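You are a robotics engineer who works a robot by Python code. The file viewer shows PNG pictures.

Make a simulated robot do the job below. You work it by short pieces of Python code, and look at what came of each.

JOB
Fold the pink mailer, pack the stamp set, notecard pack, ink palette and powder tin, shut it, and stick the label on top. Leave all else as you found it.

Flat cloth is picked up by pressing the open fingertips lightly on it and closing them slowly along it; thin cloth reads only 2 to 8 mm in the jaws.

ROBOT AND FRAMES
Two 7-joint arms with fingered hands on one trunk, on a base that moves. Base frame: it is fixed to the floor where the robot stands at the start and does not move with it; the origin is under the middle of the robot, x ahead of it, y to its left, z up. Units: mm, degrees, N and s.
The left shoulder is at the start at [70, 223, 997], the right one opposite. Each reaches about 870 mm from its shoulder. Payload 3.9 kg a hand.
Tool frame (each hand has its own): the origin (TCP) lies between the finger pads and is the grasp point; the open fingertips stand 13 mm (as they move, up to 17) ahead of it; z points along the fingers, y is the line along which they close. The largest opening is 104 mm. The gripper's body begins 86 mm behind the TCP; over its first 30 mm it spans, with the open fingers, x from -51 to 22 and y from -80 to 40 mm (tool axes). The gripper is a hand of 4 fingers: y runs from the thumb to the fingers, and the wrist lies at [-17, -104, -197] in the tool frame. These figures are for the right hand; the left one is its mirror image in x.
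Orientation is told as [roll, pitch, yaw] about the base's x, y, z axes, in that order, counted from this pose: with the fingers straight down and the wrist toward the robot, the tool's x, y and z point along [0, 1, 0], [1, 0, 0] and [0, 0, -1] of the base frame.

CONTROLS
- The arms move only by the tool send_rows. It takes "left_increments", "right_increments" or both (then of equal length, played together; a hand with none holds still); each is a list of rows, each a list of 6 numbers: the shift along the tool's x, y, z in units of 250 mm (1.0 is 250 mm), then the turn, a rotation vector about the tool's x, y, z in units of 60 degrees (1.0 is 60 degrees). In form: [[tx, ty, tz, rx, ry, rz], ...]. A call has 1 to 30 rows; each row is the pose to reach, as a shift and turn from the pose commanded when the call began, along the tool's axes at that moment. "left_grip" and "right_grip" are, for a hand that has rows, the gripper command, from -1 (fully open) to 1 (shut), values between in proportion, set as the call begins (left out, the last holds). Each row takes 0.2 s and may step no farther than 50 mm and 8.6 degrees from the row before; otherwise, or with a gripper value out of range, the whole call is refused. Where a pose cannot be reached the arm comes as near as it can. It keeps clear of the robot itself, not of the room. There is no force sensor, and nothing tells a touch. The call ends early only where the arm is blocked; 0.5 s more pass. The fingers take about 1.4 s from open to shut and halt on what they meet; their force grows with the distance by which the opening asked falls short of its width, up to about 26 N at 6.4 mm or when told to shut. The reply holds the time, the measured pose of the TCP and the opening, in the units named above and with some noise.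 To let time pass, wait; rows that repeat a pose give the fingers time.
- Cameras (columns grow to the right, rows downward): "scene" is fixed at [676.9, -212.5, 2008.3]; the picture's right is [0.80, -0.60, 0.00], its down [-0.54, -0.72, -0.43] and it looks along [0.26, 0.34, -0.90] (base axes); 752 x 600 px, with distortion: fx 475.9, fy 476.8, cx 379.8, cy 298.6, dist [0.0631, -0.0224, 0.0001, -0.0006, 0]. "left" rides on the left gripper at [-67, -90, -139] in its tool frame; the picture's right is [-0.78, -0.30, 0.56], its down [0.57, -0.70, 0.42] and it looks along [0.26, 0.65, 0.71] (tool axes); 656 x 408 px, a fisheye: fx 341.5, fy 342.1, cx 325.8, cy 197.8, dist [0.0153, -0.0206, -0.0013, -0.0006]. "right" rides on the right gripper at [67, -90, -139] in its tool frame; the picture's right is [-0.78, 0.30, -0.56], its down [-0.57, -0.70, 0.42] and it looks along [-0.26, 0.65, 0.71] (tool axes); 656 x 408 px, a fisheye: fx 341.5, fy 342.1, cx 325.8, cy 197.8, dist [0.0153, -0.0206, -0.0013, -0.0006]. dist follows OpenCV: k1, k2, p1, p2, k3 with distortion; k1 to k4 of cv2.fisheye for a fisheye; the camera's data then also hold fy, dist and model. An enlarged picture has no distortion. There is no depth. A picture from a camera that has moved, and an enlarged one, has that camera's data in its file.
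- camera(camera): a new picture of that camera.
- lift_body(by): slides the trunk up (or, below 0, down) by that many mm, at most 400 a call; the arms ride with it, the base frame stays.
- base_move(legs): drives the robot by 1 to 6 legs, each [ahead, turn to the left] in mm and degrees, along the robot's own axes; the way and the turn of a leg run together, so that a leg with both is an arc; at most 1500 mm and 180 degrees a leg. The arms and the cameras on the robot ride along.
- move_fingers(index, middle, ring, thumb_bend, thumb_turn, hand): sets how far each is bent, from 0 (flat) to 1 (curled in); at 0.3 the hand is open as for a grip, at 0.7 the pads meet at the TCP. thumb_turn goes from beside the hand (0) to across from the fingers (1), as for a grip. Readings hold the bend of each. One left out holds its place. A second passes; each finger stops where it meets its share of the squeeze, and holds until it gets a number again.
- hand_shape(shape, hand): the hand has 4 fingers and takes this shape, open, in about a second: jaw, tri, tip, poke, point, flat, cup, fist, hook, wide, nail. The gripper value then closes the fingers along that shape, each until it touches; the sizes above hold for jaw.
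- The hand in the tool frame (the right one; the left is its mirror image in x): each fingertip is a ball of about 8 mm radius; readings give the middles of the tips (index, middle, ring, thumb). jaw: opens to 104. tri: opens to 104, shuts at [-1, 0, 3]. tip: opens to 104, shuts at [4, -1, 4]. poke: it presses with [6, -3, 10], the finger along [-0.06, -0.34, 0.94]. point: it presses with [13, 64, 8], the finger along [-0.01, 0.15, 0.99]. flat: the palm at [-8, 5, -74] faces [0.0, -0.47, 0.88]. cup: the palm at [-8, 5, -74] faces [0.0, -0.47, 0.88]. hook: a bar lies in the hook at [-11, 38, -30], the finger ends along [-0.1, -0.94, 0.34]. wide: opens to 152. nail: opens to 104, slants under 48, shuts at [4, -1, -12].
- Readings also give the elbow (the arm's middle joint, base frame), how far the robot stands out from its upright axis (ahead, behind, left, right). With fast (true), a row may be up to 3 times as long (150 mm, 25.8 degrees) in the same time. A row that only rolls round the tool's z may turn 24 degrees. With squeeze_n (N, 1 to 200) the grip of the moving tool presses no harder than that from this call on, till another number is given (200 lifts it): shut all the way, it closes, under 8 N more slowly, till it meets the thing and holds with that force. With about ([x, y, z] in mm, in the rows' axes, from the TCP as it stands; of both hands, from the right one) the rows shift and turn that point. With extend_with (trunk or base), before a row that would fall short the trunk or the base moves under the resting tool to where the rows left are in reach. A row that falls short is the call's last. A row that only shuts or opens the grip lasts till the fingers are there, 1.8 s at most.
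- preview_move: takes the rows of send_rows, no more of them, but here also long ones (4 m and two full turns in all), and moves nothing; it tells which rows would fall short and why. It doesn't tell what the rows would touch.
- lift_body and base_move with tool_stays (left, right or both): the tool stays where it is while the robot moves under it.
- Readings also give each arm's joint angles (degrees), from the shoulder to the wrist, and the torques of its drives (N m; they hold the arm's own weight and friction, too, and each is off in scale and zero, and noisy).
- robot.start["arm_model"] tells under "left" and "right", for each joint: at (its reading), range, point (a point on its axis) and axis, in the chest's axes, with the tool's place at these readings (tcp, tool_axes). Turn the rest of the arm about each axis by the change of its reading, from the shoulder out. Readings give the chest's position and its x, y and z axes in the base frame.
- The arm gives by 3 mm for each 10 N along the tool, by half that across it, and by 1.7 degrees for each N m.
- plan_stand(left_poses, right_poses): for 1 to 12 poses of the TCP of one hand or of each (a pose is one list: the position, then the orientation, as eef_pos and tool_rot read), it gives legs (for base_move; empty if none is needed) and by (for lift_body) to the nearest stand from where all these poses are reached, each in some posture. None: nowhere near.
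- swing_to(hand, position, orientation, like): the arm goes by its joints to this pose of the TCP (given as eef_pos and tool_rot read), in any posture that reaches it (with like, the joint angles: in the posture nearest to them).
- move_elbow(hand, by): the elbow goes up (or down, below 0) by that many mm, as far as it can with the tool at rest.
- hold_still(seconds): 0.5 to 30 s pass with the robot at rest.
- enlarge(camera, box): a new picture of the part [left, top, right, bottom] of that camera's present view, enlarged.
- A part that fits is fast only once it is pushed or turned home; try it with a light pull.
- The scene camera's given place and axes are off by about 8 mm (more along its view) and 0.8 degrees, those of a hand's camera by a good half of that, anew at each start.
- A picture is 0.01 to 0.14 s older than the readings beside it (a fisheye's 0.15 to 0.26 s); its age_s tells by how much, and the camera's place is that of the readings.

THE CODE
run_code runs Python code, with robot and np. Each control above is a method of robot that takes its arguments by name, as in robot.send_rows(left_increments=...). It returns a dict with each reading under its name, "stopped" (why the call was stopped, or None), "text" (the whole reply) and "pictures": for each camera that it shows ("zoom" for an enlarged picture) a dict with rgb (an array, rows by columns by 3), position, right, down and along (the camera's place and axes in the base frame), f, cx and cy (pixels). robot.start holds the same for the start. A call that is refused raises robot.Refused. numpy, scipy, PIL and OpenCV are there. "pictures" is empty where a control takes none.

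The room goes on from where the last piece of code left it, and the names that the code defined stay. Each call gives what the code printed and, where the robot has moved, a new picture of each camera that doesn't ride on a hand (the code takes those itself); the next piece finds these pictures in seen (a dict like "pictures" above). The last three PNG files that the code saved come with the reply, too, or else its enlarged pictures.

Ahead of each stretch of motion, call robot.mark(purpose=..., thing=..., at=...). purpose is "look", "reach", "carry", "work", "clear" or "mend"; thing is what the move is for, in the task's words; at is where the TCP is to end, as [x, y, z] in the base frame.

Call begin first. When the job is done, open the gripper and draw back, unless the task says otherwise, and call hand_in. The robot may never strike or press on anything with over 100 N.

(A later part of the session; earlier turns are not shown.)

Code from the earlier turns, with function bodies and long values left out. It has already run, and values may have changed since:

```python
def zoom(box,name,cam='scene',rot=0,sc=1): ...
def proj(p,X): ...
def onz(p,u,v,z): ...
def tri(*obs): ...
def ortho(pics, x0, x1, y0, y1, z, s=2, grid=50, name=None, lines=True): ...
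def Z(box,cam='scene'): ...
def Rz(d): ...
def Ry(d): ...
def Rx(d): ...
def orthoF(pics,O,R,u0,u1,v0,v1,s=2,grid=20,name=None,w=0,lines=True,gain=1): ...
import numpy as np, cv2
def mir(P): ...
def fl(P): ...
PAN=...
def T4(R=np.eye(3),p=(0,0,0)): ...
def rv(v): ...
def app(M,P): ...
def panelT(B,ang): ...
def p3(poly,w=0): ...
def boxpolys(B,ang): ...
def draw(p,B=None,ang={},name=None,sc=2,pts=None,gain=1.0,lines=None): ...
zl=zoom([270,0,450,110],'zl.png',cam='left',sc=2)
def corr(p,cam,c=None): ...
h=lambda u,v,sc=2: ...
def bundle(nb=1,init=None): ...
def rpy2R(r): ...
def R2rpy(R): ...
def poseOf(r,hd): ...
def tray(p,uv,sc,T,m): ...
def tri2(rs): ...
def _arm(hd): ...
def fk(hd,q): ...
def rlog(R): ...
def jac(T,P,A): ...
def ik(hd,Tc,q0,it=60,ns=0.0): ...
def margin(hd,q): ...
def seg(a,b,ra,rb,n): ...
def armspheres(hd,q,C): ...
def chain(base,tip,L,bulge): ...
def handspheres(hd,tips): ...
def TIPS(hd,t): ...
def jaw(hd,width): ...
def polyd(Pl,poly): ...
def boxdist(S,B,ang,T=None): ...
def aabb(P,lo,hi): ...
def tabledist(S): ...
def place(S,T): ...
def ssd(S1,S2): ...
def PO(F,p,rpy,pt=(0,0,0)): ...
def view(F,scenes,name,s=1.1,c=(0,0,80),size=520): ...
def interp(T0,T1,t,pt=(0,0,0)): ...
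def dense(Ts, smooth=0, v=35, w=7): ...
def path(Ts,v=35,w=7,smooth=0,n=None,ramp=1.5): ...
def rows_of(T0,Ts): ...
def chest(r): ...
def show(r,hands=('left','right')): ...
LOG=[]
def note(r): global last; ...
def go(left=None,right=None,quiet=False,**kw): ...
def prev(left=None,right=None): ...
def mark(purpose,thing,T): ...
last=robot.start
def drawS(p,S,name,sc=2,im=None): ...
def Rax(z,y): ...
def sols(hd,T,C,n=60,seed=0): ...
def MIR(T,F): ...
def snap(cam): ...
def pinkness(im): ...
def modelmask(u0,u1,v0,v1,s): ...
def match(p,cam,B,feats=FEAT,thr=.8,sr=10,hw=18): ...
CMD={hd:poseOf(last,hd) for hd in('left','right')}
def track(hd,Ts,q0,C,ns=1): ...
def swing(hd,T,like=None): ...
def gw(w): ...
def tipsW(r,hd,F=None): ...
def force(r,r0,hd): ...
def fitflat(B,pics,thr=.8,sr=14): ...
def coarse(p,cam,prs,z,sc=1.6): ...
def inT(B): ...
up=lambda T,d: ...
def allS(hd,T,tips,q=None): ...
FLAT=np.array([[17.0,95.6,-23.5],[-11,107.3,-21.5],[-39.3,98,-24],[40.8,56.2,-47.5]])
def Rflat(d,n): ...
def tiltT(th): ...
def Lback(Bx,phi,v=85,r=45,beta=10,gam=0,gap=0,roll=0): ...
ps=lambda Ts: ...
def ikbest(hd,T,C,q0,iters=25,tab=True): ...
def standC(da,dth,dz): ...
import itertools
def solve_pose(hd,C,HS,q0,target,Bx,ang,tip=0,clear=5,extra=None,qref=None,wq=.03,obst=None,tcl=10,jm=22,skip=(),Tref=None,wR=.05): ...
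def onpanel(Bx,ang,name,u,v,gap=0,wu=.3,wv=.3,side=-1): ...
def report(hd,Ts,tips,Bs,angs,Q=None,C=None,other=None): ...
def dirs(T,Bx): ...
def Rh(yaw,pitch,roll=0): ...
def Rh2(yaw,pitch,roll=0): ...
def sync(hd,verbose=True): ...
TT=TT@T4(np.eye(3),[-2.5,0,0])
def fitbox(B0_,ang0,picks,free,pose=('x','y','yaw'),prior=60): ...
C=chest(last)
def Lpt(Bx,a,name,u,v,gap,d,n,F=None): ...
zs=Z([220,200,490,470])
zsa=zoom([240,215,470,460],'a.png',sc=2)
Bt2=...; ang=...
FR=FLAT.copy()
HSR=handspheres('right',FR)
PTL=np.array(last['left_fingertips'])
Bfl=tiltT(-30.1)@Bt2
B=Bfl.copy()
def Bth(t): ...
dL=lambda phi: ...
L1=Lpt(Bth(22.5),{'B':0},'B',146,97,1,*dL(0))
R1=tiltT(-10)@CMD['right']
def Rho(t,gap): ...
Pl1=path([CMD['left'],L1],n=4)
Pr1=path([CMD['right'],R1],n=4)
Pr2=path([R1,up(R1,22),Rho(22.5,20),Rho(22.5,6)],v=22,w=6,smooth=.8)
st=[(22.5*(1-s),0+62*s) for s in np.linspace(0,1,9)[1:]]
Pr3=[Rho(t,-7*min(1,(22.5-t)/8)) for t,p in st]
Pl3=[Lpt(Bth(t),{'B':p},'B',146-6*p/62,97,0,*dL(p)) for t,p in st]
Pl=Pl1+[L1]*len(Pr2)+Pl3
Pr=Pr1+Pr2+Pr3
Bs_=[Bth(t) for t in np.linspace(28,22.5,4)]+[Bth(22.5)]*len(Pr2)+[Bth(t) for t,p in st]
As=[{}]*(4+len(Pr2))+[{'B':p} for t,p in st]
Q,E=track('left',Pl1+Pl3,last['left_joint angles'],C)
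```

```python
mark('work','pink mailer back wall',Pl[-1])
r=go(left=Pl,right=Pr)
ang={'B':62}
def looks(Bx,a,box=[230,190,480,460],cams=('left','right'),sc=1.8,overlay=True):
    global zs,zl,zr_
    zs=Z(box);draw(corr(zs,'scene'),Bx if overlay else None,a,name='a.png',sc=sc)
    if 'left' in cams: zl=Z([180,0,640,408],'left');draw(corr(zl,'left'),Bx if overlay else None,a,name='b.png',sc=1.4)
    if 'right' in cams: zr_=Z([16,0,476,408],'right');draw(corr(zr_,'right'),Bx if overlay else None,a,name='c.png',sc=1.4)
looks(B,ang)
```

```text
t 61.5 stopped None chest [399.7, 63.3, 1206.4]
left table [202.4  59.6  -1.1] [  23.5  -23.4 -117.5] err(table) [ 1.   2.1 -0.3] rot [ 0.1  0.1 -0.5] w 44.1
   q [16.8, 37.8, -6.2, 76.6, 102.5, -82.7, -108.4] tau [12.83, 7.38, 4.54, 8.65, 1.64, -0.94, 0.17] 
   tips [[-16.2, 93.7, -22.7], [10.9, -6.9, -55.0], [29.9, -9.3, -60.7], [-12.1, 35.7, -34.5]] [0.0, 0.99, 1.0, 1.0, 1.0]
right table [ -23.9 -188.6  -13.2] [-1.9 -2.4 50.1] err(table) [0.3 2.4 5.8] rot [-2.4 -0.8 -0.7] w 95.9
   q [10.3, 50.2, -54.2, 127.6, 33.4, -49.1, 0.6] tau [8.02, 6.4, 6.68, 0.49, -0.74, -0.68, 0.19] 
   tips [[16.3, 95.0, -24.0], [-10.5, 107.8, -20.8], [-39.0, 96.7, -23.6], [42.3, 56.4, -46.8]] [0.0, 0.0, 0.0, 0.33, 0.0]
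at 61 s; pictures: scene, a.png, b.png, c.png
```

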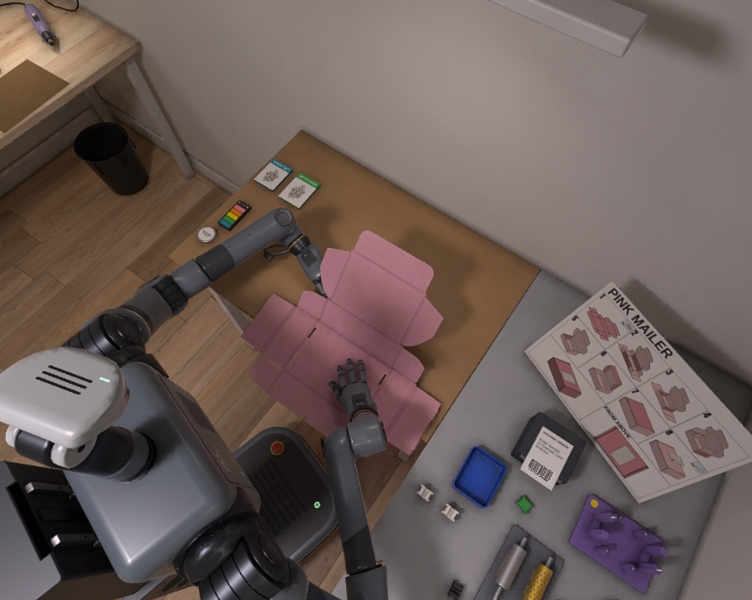

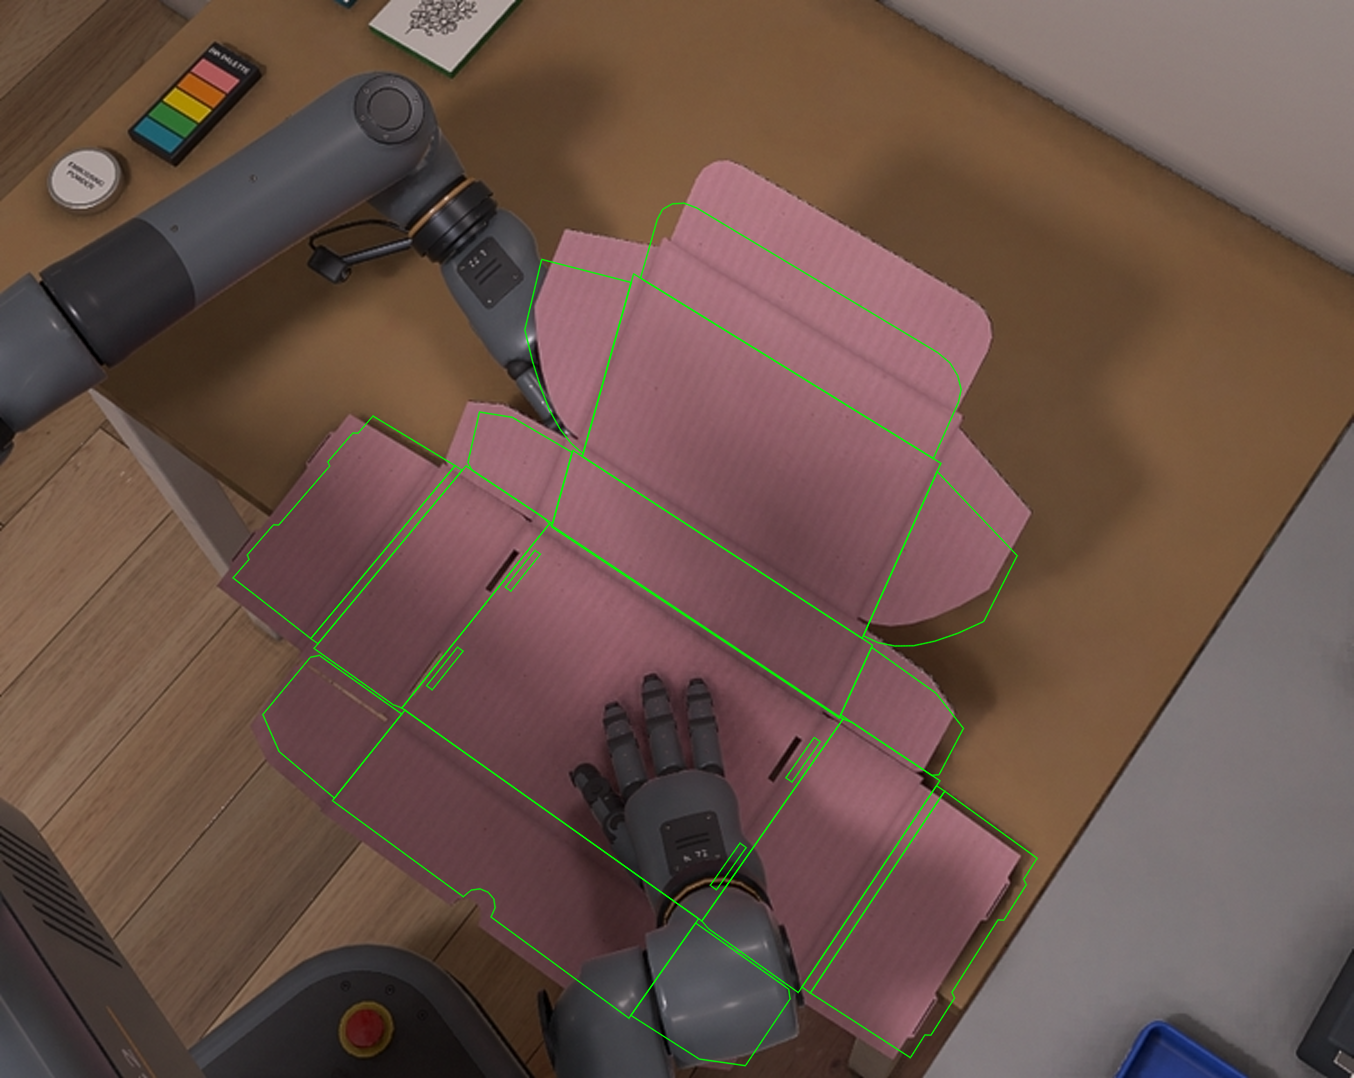

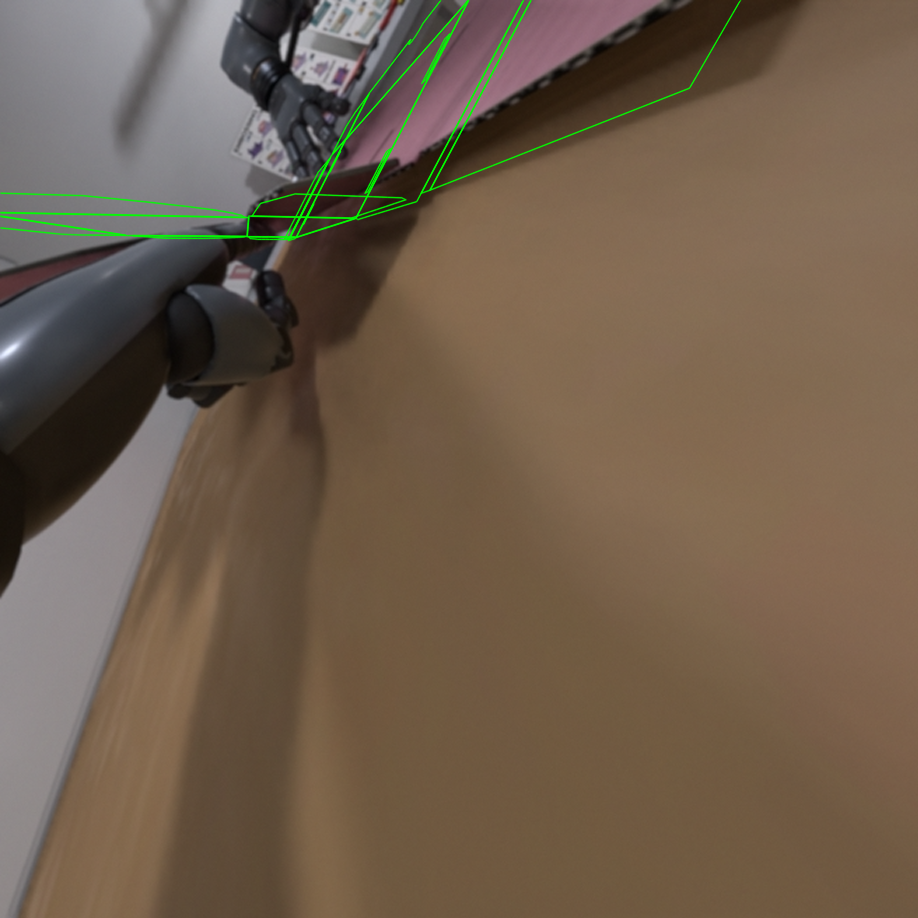

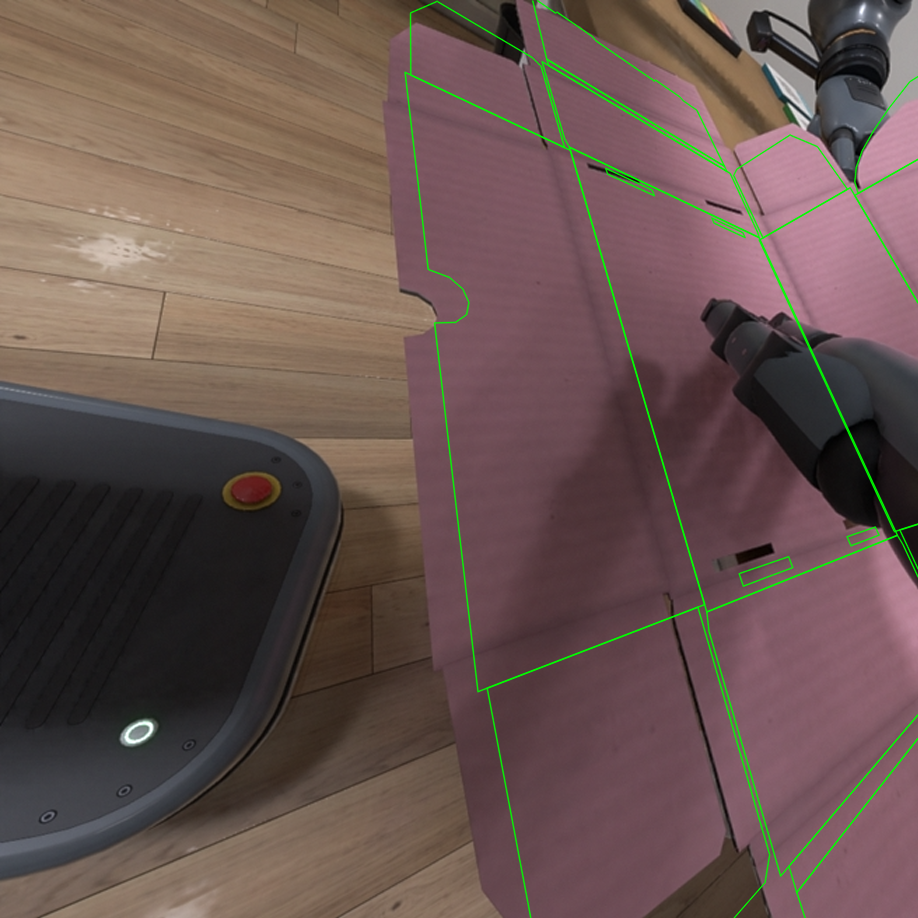

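```python
Bx,ang=fitbox(B,{'B':45},[(zs,'scene',1.8,[((352,415),'iL',(73,270.5)),((218,585),'iL',(-73,270.5)),((1022,855),'iR',(73,-270.5)),((467,402),'eBL',(133.3,191.5)),((565,230),'fL',(276,172.7)),((1031,513),'fR',(276,-172.7)),((666,238),'lid',(304.7,109.7)),((962,415),'lid',(304.7,-109.7)),((502,570),'base',(41.6,113.9)),((785,759),'base',(41.6,-113.9))]),
(zr_,'right',1.4,[((400,291),'F',(-151,11)),((405,337),'F',(-151,-11)),((434,670),'F',(-151,-117.5)),((745,557),'base',(-41.6,-113.9)),((723,206),'base',(41.6,113.9)),((384,101),'F',(-151,117.5)),((793,124),'eBL',(133.3,191.5))])],['B','lid','eBL'],pose=('x','y','yaw','tilt'))
print(inT(Bx),tipsW(last,'right',Bx),tipsW(last,'left',panelT(Bx,ang)['B'])[0])
print(force(last,LOG[-2],'left'))
```

```text
mm [2.  1.3 0.5 3.4 0.7 0.8 1.2 1.2 1.1 1. ]
  mm [1.8 1.1 1.1 0.5 1.  3.  1.7]
{'x': (-7.3, 0.4), 'y': (7.5, 0.5), 'yaw': (0.3, 0.1), 'tilt': (8.4, 0.4), 'B': (47.7, 3.6), 'lid': (-15.6, 6.5), 'eBL': (-6.7, 3.1)}
(array([ 20.6, -94.8,   4.7]), array([-0.2, -8.4,  1.6])) [[  3.7 -10.9   9. ]
 [ 31.8 -19.    3. ]
 [ 45.9 -46.3   4.1]
 [-39.  -22.8  35.7]] [133.8  90.8 -21.7]
[ 4.9  2.1 -2.3]
at 61 s; pictures: none, as the robot has not moved
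```

```python
B=tiltT(-8.4)@Bx;B[2,3]=801.7;print(inT(B))
sh=lambda a,b=0,z=0:T4(np.eye(3),TT[:3,:3]@[a,b,z])
n=12
ss=np.linspace(0,1,n+1)[1:];ss=ss*ss*(3-2*ss)*.5+ss*.5
Pr=[sh(14*s,0,-4*min(1,s*4))@CMD['right'] for s in ss]
ph=[58+(118-58)*s for s in ss]
Pl=[Lpt(sh(6*s)@B,{'B':p},'B',140,94,-2,*dL(p)) for s,p in zip(ss,ph)]
print(np.linalg.norm(Pl[0][:3,3]-CMD['left'][:3,3]))
Q,E=track('left',Pl,last['left_joint angles'],C);report('left',Pl,PTL,[sh(6*s)@B for s in ss],[{'B':p} for p in ph],Q,C)
report('right',[Pr[-1]],FLAT,sh(6)@B,{'B':120},[np.array(last['right_joint angles'])],C)
D=boxdist(allS('right',Pr[-1],FLAT,last['right_joint angles']),sh(6)@B,{'B':122});print({n:round(D[n].min()) for n in ('B','lid','fR','T','eBR')})
prev(left=Pl,right=Pr)
```

```text
(array([ 21.1, -94.8,   1.7]), array([-0. , -0. ,  1.6]))
10.526065178537372
0 B:-2#0 eBL:1#9 lid:1#9 | table 22#30 jm 33 [  15.   38.   -6.   79.  103.  -82. -108.] 
1 B:-2#0 eBL:1#9 lid:2#9 | table 24#30 jm 32 [  14.   39.   -6.   80.  103.  -83. -108.] 
2 B:-2#0 eBL:2#9 lid:3#9 | table 26#30 jm 32 [  14.   39.   -6.   81.  103.  -83. -108.] 
3 B:-2#0 eBL:3#9 lid:3#10 | table 29#30 jm 31 [  14.   39.   -6.   82.  103.  -84. -107.] 
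4 B:-2#0 lid:4#10 eBL:4#9 | table 31#30 jm 31 [  13.   39.   -6.   83.  104.  -84. -107.] 
5 B:-2#0 lid:4#0 eBL:4#9 | table 32#30 jm 30 [  13.   39.   -6.   83.  104.  -85. -107.] 
6 B:-2#0 lid:4#0 eBL:5#9 | table 32#30 jm 30 [  12.   40.   -6.   85.  104.  -85. -107.] 
7 B:-2#0 lid:4#0 eBL:5#9 | table 32#30 jm 31 [  11.   40.   -6.   86.  104.  -84. -106.] 
8 B:-2#0 lid:4#0 eBL:5#9 | table 32#30 jm 31 [  10.   40.   -5.   88.  104.  -84. -106.] 
9 B:-2#0 lid:4#0 eBL:5#9 | table 30#30 jm 31 [   9.   40.   -5.   89.  104.  -84. -106.] 
10 B:-2#0 lid:4#0 eBL:6#9 | table 29#30 jm 32 [   8.   40.   -5.   90.  104.  -83. -106.] 
11 B:-2#0 lid:4#0 eBL:6#9 | table 28#30 jm 32 [   7.   40.   -5.   90.  104.  -83. -106.] 
0 base:-8#0 B:11#2 fR:23#49 | table -9#1 jm 16 [ 10.  50. -54. 128.  33. -49.   1.] 
{'B': 11, 'lid': 22, 'fR': 16, 'T': 42, 'eBR': 31}
every row is in reach
at 61 s; pictures: scene
```

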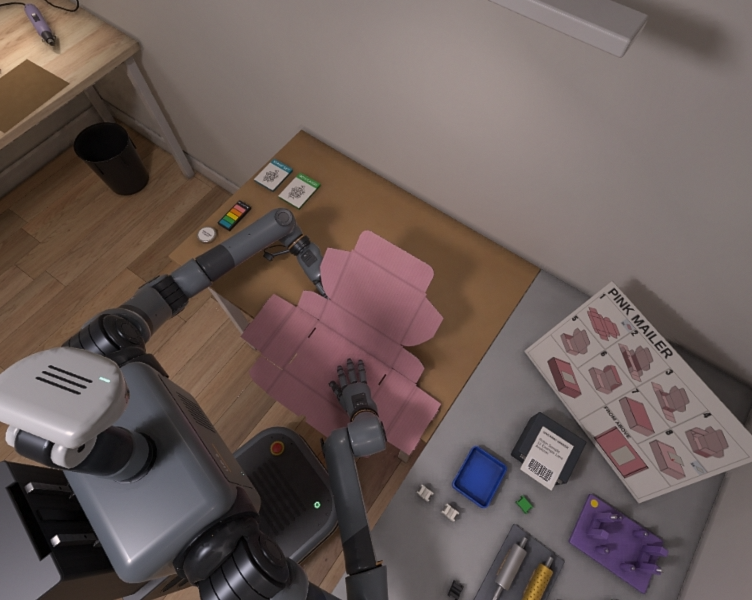

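```python
mark('work','pink mailer back wall',Pl[-1])
r=go(left=Pl,right=Pr)
B=sh(6)@B;ang={'B':118}
looks(B,ang,box=[230,200,480,470])
```

```text
t 64.4 stopped None chest [398.5, 62.5, 1206.8]
left table [144.4  57.1   6.2] [  22.8  -24.  -120.5] err(table) [1.3 0.2 0.5] rot [-0.   0.1 -1. ] w 45.7
   q [7.2, 39.6, -4.7, 90.2, 104.1, -83.0, -105.2] tau [9.3, 7.68, 4.78, 7.3, 0.88, -0.82, -0.04] 
   tips [[-16.7, 96.3, -23.7], [10.9, -6.9, -55.0], [29.9, -9.3, -60.7], [-12.1, 35.7, -34.5]] [0.0, 0.99, 1.0, 1.0, 1.0]
right table [  -9.8 -187.8  -16. ] [-1.7 -2.2 50.1] err(table) [0.4 3.2 7. ] rot [-2.2 -0.7 -0.7] w 95.9
   q [12.4, 48.7, -54.4, 125.0, 35.1, -49.2, -0.1] tau [7.75, 6.98, 5.97, -0.1, -0.82, -0.92, 0.23] 
   tips [[16.3, 95.0, -24.0], [-11.4, 105.5, -19.7], [-39.0, 96.7, -23.6], [42.3, 56.4, -46.8]] [0.0, 0.0, 0.0, 0.33, 0.0]
at 64 s; pictures: scene, a.png, b.png, c.png
```

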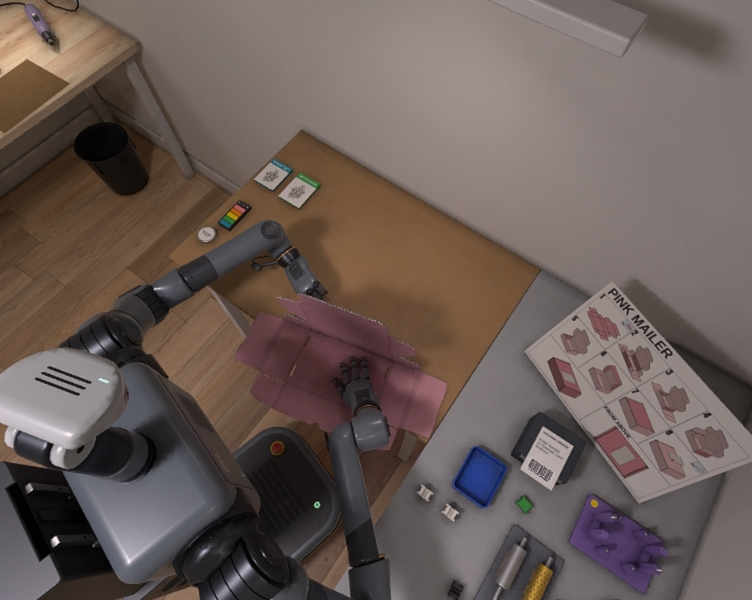

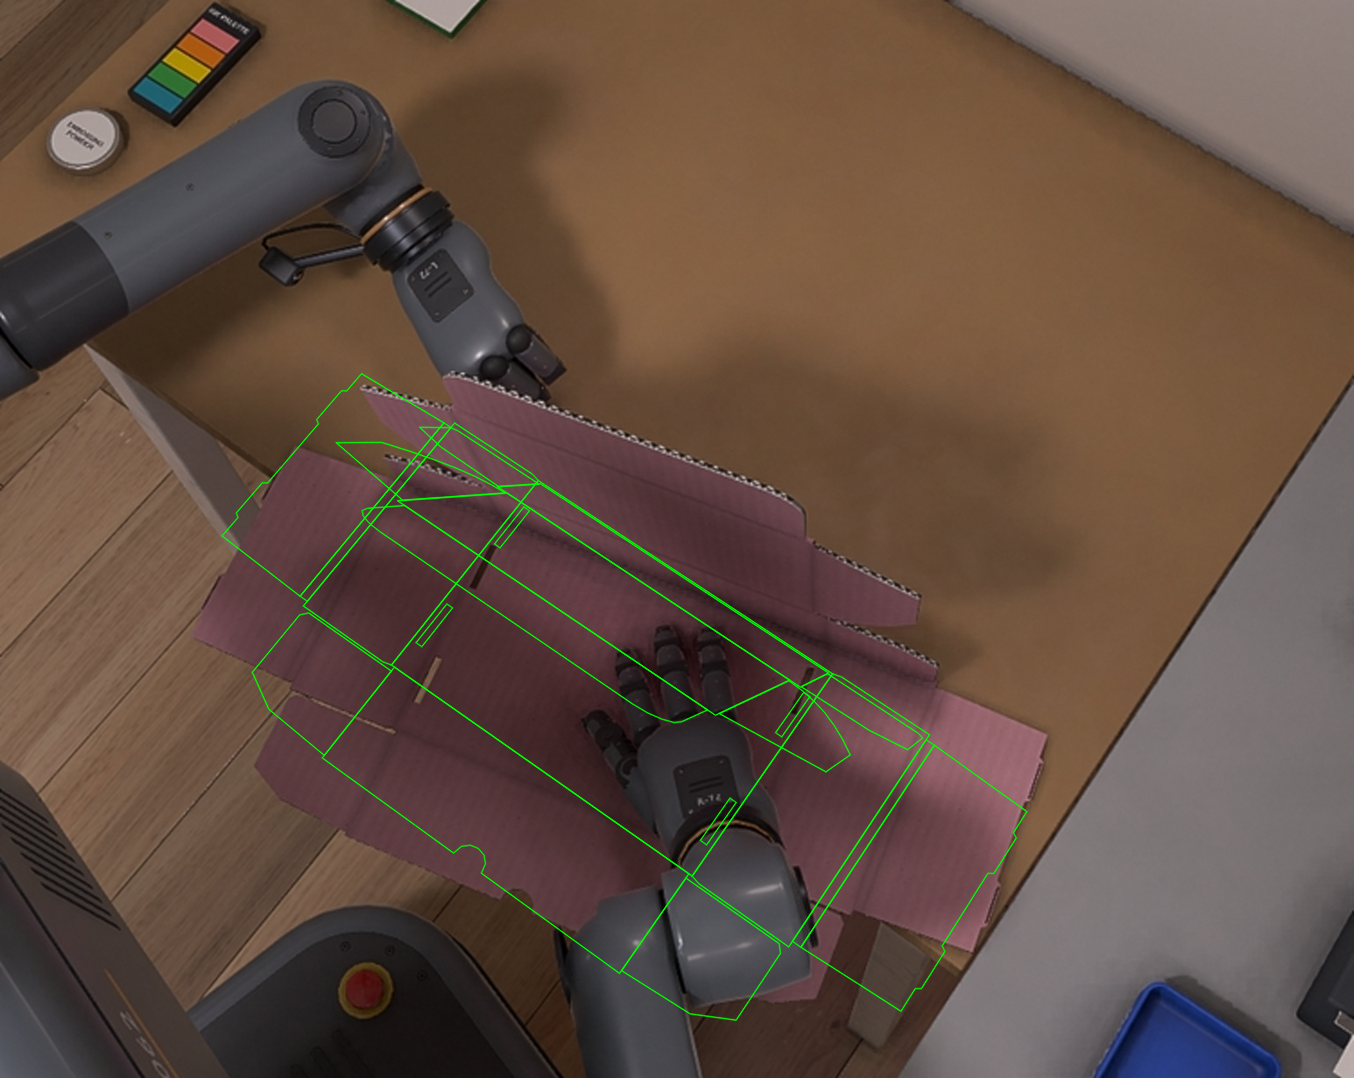

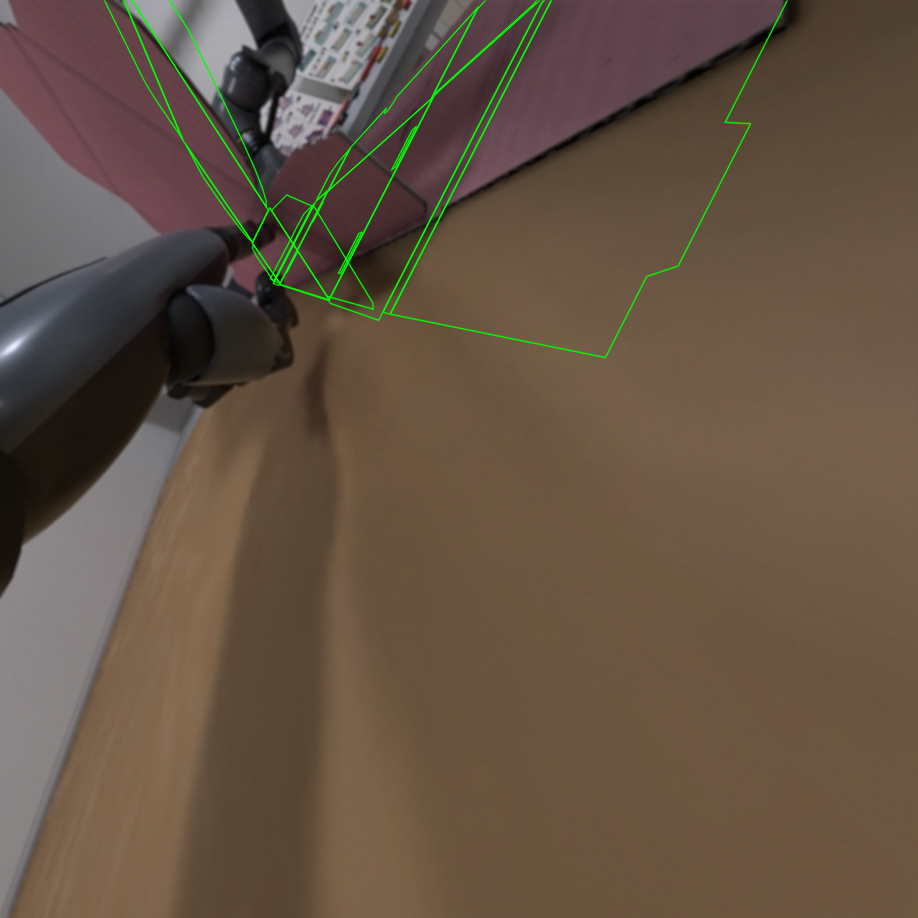

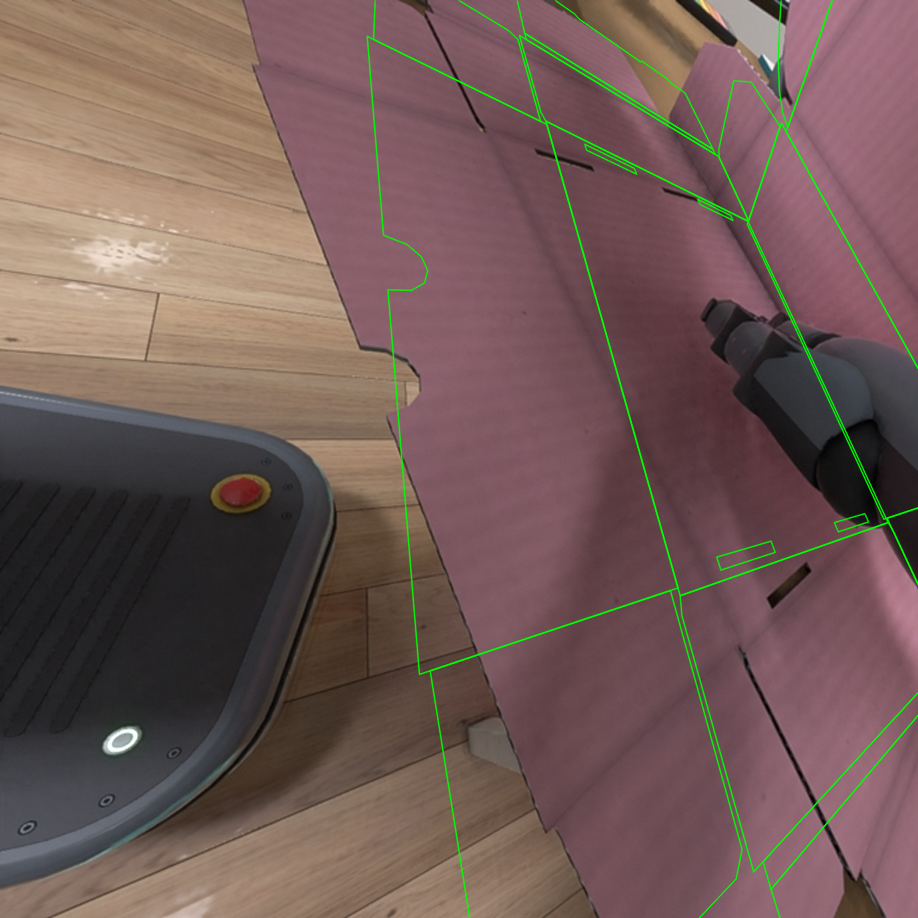

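```python
Bx,ang=fitbox(B,{'B':90},[(zs,'scene',1.8,[((300,447),'iL',(73,270.5)),((194,636),'iL',(-73,270.5)),((1047,735),'iR',(73,-270.5)),((973,950),'iR',(-73,-270.5)),((385,458),'eBL',(133.3,191.5)),((938,666),'eBR',(133.3,-191.5)),((360,389),'fL',(276,172.7)),((919,597),'fR',(276,-172.7)),((428,680),'base',(-41.6,113.9)),((484,567),'base',(41.6,113.9)),((254,765),'eFL',(-133.3,191.5))]),
(zr_,'right',1.4,[((360,347),'F',(-151,11)),((388,415),'F',(-151,-11)),((547,832),'F',(-151,-117.5)),((789,585),'base',(-41.6,-113.9)),((565,160),'base',(-41.6,113.9)),((254,65),'F',(-151,117.5)),((706,42),'eBL',(133.3,191.5))]),
(zl,'left',1.4,[((342,132),'eBL',(133.3,191.5))])],['B','lid','eBL'],pose=('x','y','yaw','tilt'))
print(inT(Bx),tipsW(last,'right',Bx),tipsW(last,'left',panelT(Bx,ang)['B'])[0])
def com(Bx,a):
    P=boxpolys(Bx,a);s=0;c=0
    for n in PAN:
        p=np.array(PAN[n][3],np.float32);M=cv2.moments(p);A=abs(M['m00']);c=c+A*app(panelT(Bx,a)[n],[M['m10']/M['m00'],M['m01']/M['m00'],0]);s+=A
    return app(np.linalg.inv(TT),c/s)
print(com(Bx,ang),com(Bx,{'B':60}))
view(TT,[(Bx,ang,[allS('left',poseOf(last,'left'),last['left_fingertips']),allS('right',poseOf(last,'right'),last['right_fingertips'])])],'v.png',s=.8,c=(30,-80,100))
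```

```text
mm [1.9 1.5 1.6 2.9 0.8 0.8 0.7 0.7 0.9 0.7 1.6]
  mm [1.4 0.7 1.6 1.  1.3 0.7 0.6]
  mm [3.5]
{'x': (-7.7, 0.3), 'y': (-9.4, 0.4), 'yaw': (12.5, 0.1), 'tilt': (0.3, 0.3), 'B': (94.4, 1.7), 'lid': (0.1, 2.8), 'eBL': (0.8, 1.6)}
(array([  19.6, -104.4,    1.8]), array([-0.1, -0.3, 14.1])) [[ 17.4  -4.7   9.2]
 [ 42.3 -21.    6. ]
 [ 51.2 -48.5  10.3]
 [-30.1  -6.3  30. ]] [135.9  85.3 -12.5]
[  33.6 -100.8   59.9] [ 66.5 -92.6  52.6]
at 64 s; pictures: v.png
```

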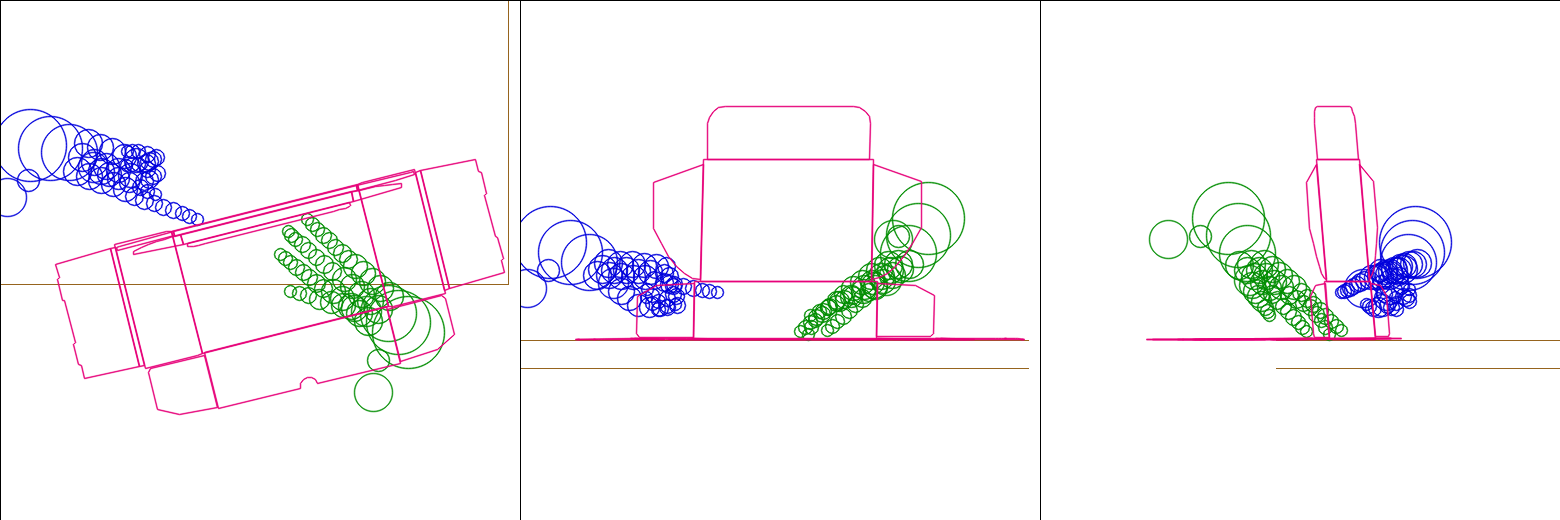

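```python
B=tiltT(-0.3)@Bx;B[2,3]=801.7
dw=([-.37,-1,-.15],[.42,0,-1]);Fw=TT.copy()
Pl=path([CMD['left']]+[Lpt(B,{'B':p},'B',138,v,3,*dw,F=Fw) for p,v in ((82,85),(68,72),(56,52))],v=12,smooth=.5)
Q,E=track('left',Pl,last['left_joint angles'],C);report('left',Pl[-1:],PTL,B,{'B':56},Q[-1:],C)
mark('mend','pink mailer back wall',Pl[-1])
r=go(left=Pl)
looks(B,{'B':66},box=[230,200,480,470])
```

```text
0 B:3#0 lid:8#10 fL:23#6 | table 13#30 jm 30 [  20.   35.   -9.   75.  102.  -85. -110.] 
t 66.3 stopped None chest [398.5, 62.6, 1206.8]
left table [189.9  30.6  -6.8] [  22.9  -23.9 -122.7] err(table) [0.5 0.5 2.2] rot [-0.1 -0.  -0.5] w 45.2
   q [19.5, 35.4, -8.9, 74.5, 101.6, -85.3, -109.9] tau [12.78, 8.11, 5.38, 7.65, 0.95, -0.16, 0.17] 
   tips [[-16.8, 95.9, -25.3], [10.9, -6.9, -55.0], [29.9, -9.3, -60.7], [-12.1, 35.7, -34.5]] [0.0, 0.99, 1.0, 1.0, 1.0]
at 67 s; pictures: scene, a.png, b.png, c.png
```

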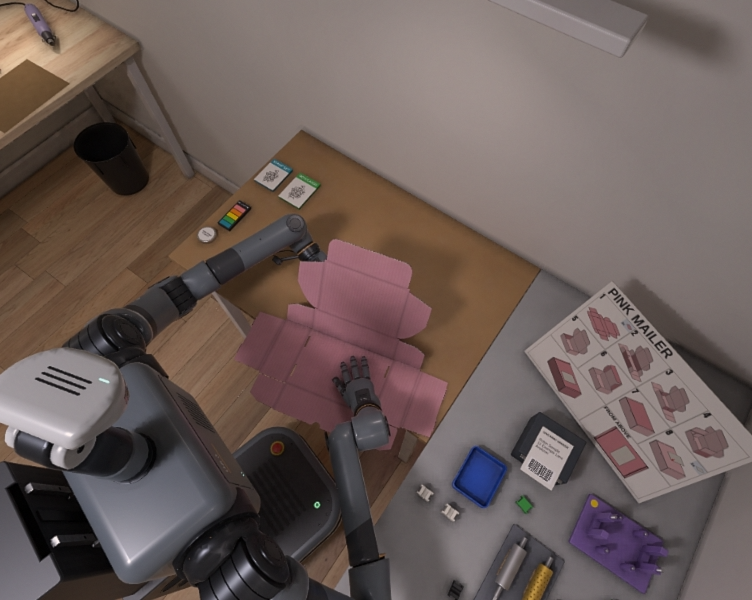

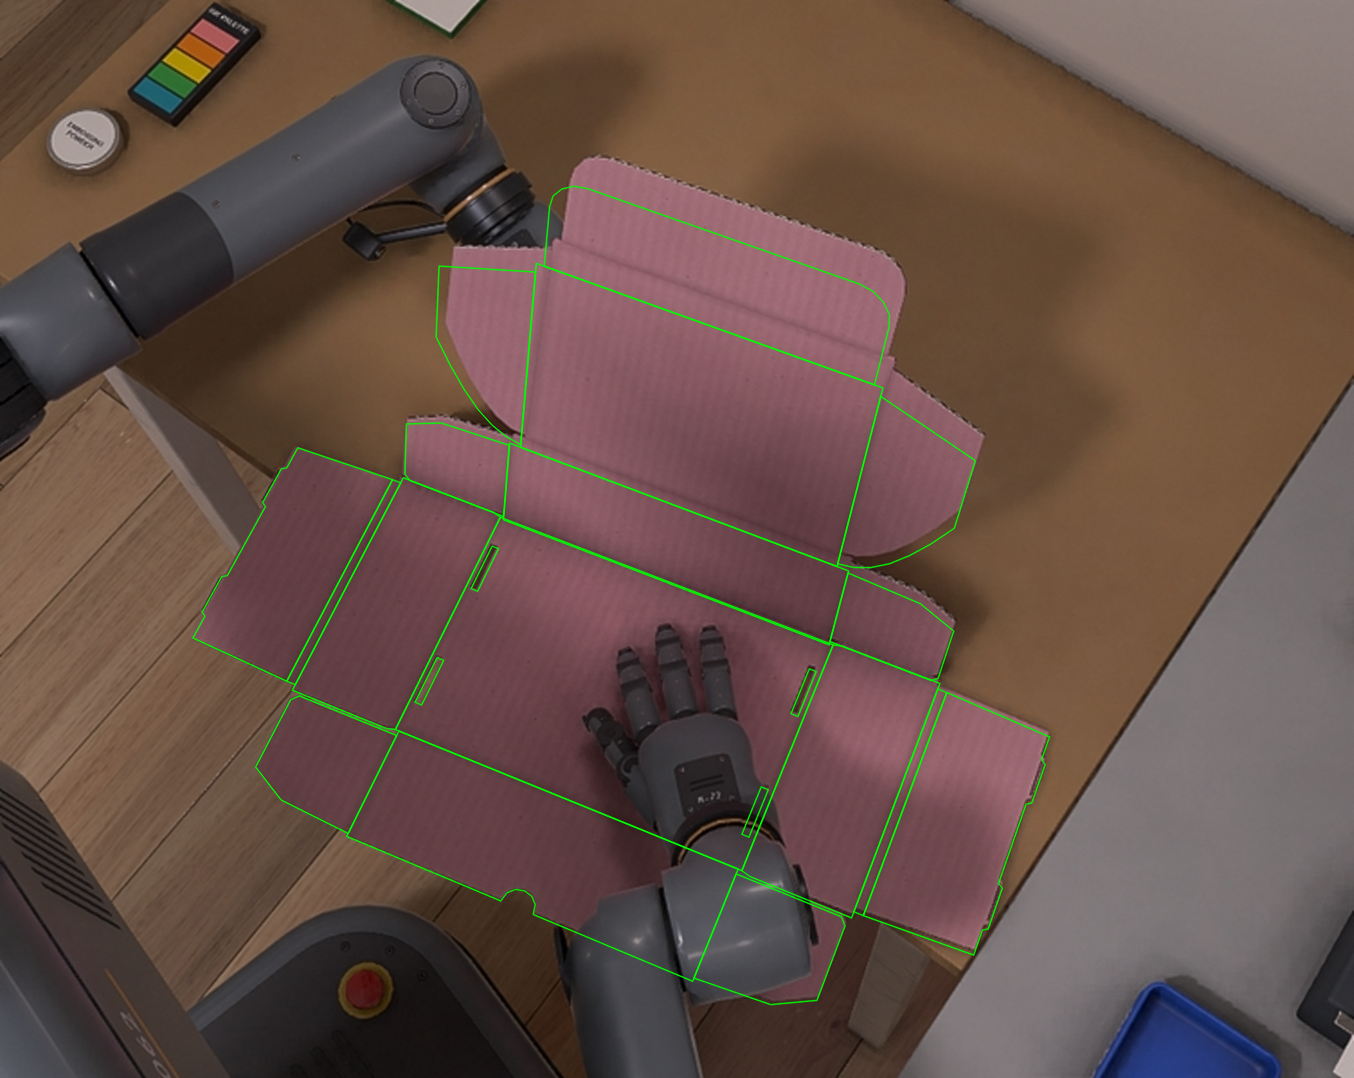

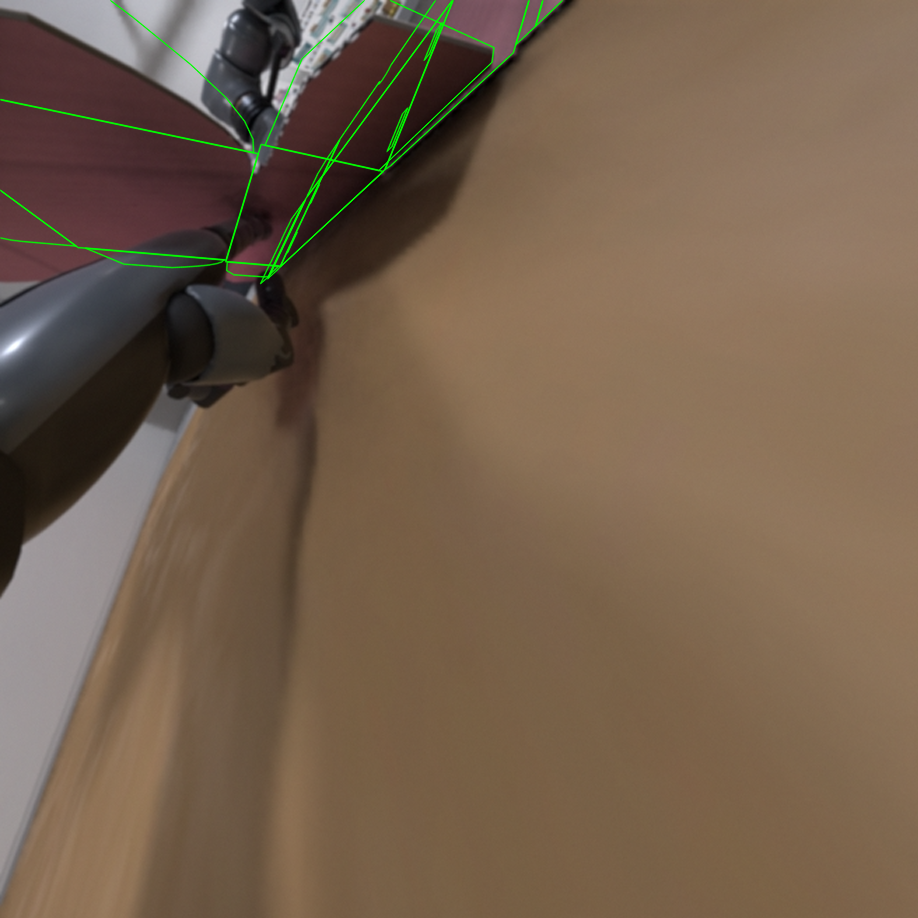

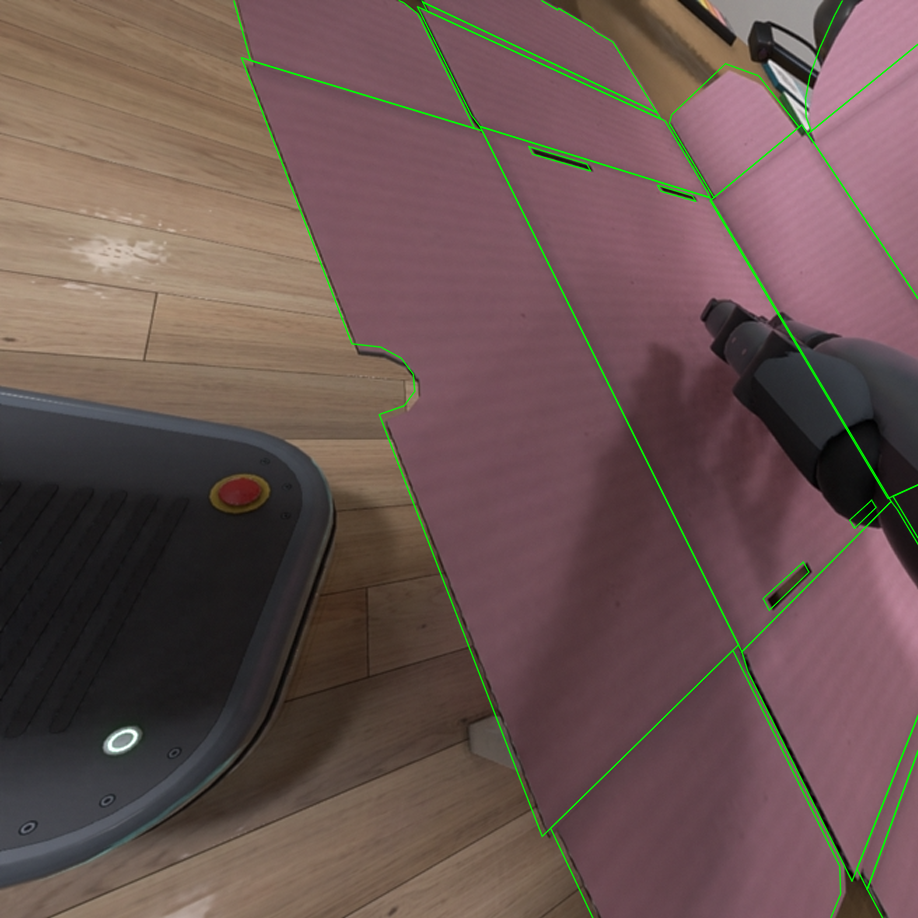

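```python
Bx,ang=fitbox(B,{'B':60},[(zs,'scene',1.8,[((299,447),'iL',(73,270.5)),((194,637),'iL',(-73,270.5)),((1048,733),'iR',(73,-270.5)),((407,418),'eBL',(133.3,191.5)),((955,622),'eBR',(133.3,-191.5)),((454,247),'fL',(276,172.7)),((984,436),'fR',(276,-172.7)),((554,240),'lid',(304.7,109.7)),((895,358),'lid',(304.7,-109.7)),((429,681),'base',(-41.6,113.9))]),
(zr_,'right',1.4,[((358,350),'F',(-151,11)),((547,832),'F',(-151,-117.5)),((789,585),'base',(-41.6,-113.9)),((563,160),'base',(-41.6,113.9)),((729,70),'eBL',(133.3,191.5))]),
(zl,'left',1.4,[((372,20),'eBL',(133.3,191.5))])],['B','lid','eBL'],pose=('x','y','yaw'))
B=Bx;print(inT(B),tipsW(last,'left',panelT(Bx,ang)['B'])[0])
# target: blank pushed in, less yaw
Bg=TT@T4(Rz(8),[40,-104,1.7]);print(app(np.linalg.inv(TT)@B,[72,90,0]),app(np.linalg.inv(TT)@Bg,[72,90,0]))
def Rroot(Bx,z,u=70,v=88): return PO(Bx,[u,v,8+z],Rh2(20,2,0),FLAT[1])
print(app(np.linalg.inv(B)@Rroot(B,0),FLAT))
for a in (120,130,138):
    T=Rroot(Bg,0);q,e=ik('right',np.linalg.inv(C)@T,last['right_joint angles']);D=boxdist(allS('right',T,FLAT,q),Bg,{'B':a});print(a,q,{n:round(D[n].min()) for n in ('B','lid','fR','fL','T','eBL')})
    Tl=Lpt(Bg,{'B':a},'B',138,62,0,*dw,F=Fw);ql,e=ik('left',np.linalg.inv(C)@Tl,last['left_joint angles']);report('left',[Tl],PTL,Bg,{'B':a},[ql],C)
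```

```text
mm [1.1 0.6 1.4 2.6 0.9 0.8 0.6 0.1 1.6 1.1]
  mm [1.6 1.  0.9 0.2 1.7]
  mm [2.8]
{'x': (1.2, 0.4), 'y': (-0.3, 0.4), 'yaw': (0.2, 0.1), 'B': (61.1, 2.5), 'lid': (-2.4, 3.9), 'eBL': (-1.4, 2.1)}
(array([  20.8, -104.4,    1.7]), array([ 0. ,  0. , 14.3])) [139.6  52.3 -15.3]
[68.4  0.6  1.7] [98.8 -4.9  1.7]
[[ 49.5 110.3  10.4]
 [ 70.   88.    8. ]
 [ 71.   58.3  10.8]
 [  5.1 119.5  35.8]]
120 [ 11.7  17.4 -64.2 113.5   0.9 -71.   30.3] {'B': -8, 'lid': 9, 'fR': 93, 'fL': 26, 'T': 22, 'eBL': 12}
0 B:-0#0 lid:7#0 eBL:25#7 | table 27#30 jm 33 [  12.   37.   -9.   88.  101.  -82. -105.] 
130 [ 11.7  17.4 -64.2 113.5   0.9 -71.   30.3] {'B': -10, 'lid': -9, 'fR': 80, 'fL': 15, 'T': -25, 'eBL': 8}
0 B:-0#0 lid:7#0 eBL:22#31 | table 22#30 jm 33 [  10.   37.   -9.   90.  101.  -82. -105.] 
138 [ 11.7  17.4 -64.2 113.5   0.9 -71.   30.3] {'B': -12, 'lid': -36, 'fR': 78, 'fL': 7, 'T': -45, 'eBL': 4}
0 B:0#0 lid:7#0 eBL:16#31 | table 17#30 jm 34 [   9.   37.   -9.   91.  101.  -81. -105.]
at 67 s; pictures: none, as the robot has not moved
```

```python
Bg=TT@T4(Rz(7),[40,-100,1.7])
Ra=Rroot(B,-4,u=64,v=90);Rb=Rroot(Bg,-5,u=72,v=92)
Pr1=path([CMD['right'],up(CMD['right'],24),up(Ra,18),Ra],v=22,w=6,smooth=.8)
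Pr2=path([Ra,Rb],n=6)
Lb=Lpt(Bg,{'B':92},'B',138,50,-2,*dw,F=Fw)
Pl=[CMD['left']]*(len(Pr1)+1)+path([CMD['left'],Lpt(interp(B,Bg,.5),{'B':74},'B',138,48,0,*dw,F=Fw),Lb],n=5)
Pr=Pr1+Pr2
Q,E=track('right',Pr,last['right_joint angles'],C);report('right',Pr1,FLAT,B,ang,Q,C)
prev(left=Pl,right=Pr)
mark('mend','pink mailer back wall',Pr[-1])
r=go(left=Pl,right=Pr)
looks(Bg,{'B':92},box=[230,200,480,470],cams=('right',))
```

```text
0 base:-4#1 B:20#2 F:43#29 | table -3#1 jm 20 [ 14.  48. -55. 124.  36. -52.   1.] 
1 base:11#1 B:25#2 F:57#30 | table 13#1 jm 17 [ 14.  47. -54. 127.  34. -55.   4.] 
2 base:13#1 B:24#2 F:60#30 | table 15#1 jm 17 [ 13.  44. -56. 127.  29. -58.   8.] 
3 base:13#1 B:22#2 lid:60#2 | table 15#1 jm 17 [ 13.  41. -57. 127.  24. -60.  12.] 
4 base:14#1 B:21#2 lid:58#2 | table 15#1 jm 18 [ 13.  37. -59. 126.  19. -63.  16.] 
5 base:14#1 B:19#2 sL:49#0 | table 15#1 jm 19 [ 12.  33. -61. 125.  15. -65.  19.] 
6 base:14#1 B:18#2 sL:35#0 | table 15#1 jm 20 [ 12.  30. -63. 124.  11. -68.  22.] 
7 base:14#1 B:16#2 sL:23#0 | table 15#1 jm 21 [ 12.  26. -65. 123.   7. -70.  25.] 
8 base:3#1 sL:7#0 B:9#1 | table 4#1 jm 24 [ 11.  23. -67. 120.   4. -70.  28.] 
9 base:-4#1 sL:2#0 B:6#1 | table -2#1 jm 25 [ 11.  23. -67. 119.   3. -69.  28.] 
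every row is in reach
t 70.3 stopped None chest [398.9, 62.5, 1206.8]
left table [181.5  14.1   8.8] [  22.9  -24.1 -122.3] err(table) [ 0.5 -0.1  0.9] rot [-0.2  0.1 -0.8] w 46.7
   q [17.5, 35.5, -8.8, 80.9, 101.4, -83.6, -105.5] tau [12.43, 6.42, 4.8, 6.98, 0.81, -0.66, 0.0] 
   tips [[-16.9, 97.7, -27.3], [10.9, -6.9, -55.0], [29.9, -9.3, -60.7], [-12.1, 35.7, -34.5]] [0.0, 0.99, 1.0, 1.0, 1.0]
right table [ -2.5 -37.3 -10.5] [-0.9  0.7 26.8] err(table) [-1.5  1.9  2.5] rot [-1.3 -0.9  0.3] w 95.9
   q [12.9, 16.7, -66.6, 112.1, -1.9, -70.5, 34.1] tau [9.06, -3.46, 5.54, 3.58, -0.62, 0.03, 0.02] 
   tips [[16.3, 95.0, -24.0], [-11.4, 106.3, -18.9], [-37.9, 93.8, -19.5], [42.3, 56.4, -46.8]] [0.0, 0.0, 0.03, 0.33, 0.0]
at 70 s; pictures: scene, a.png, c.png
```

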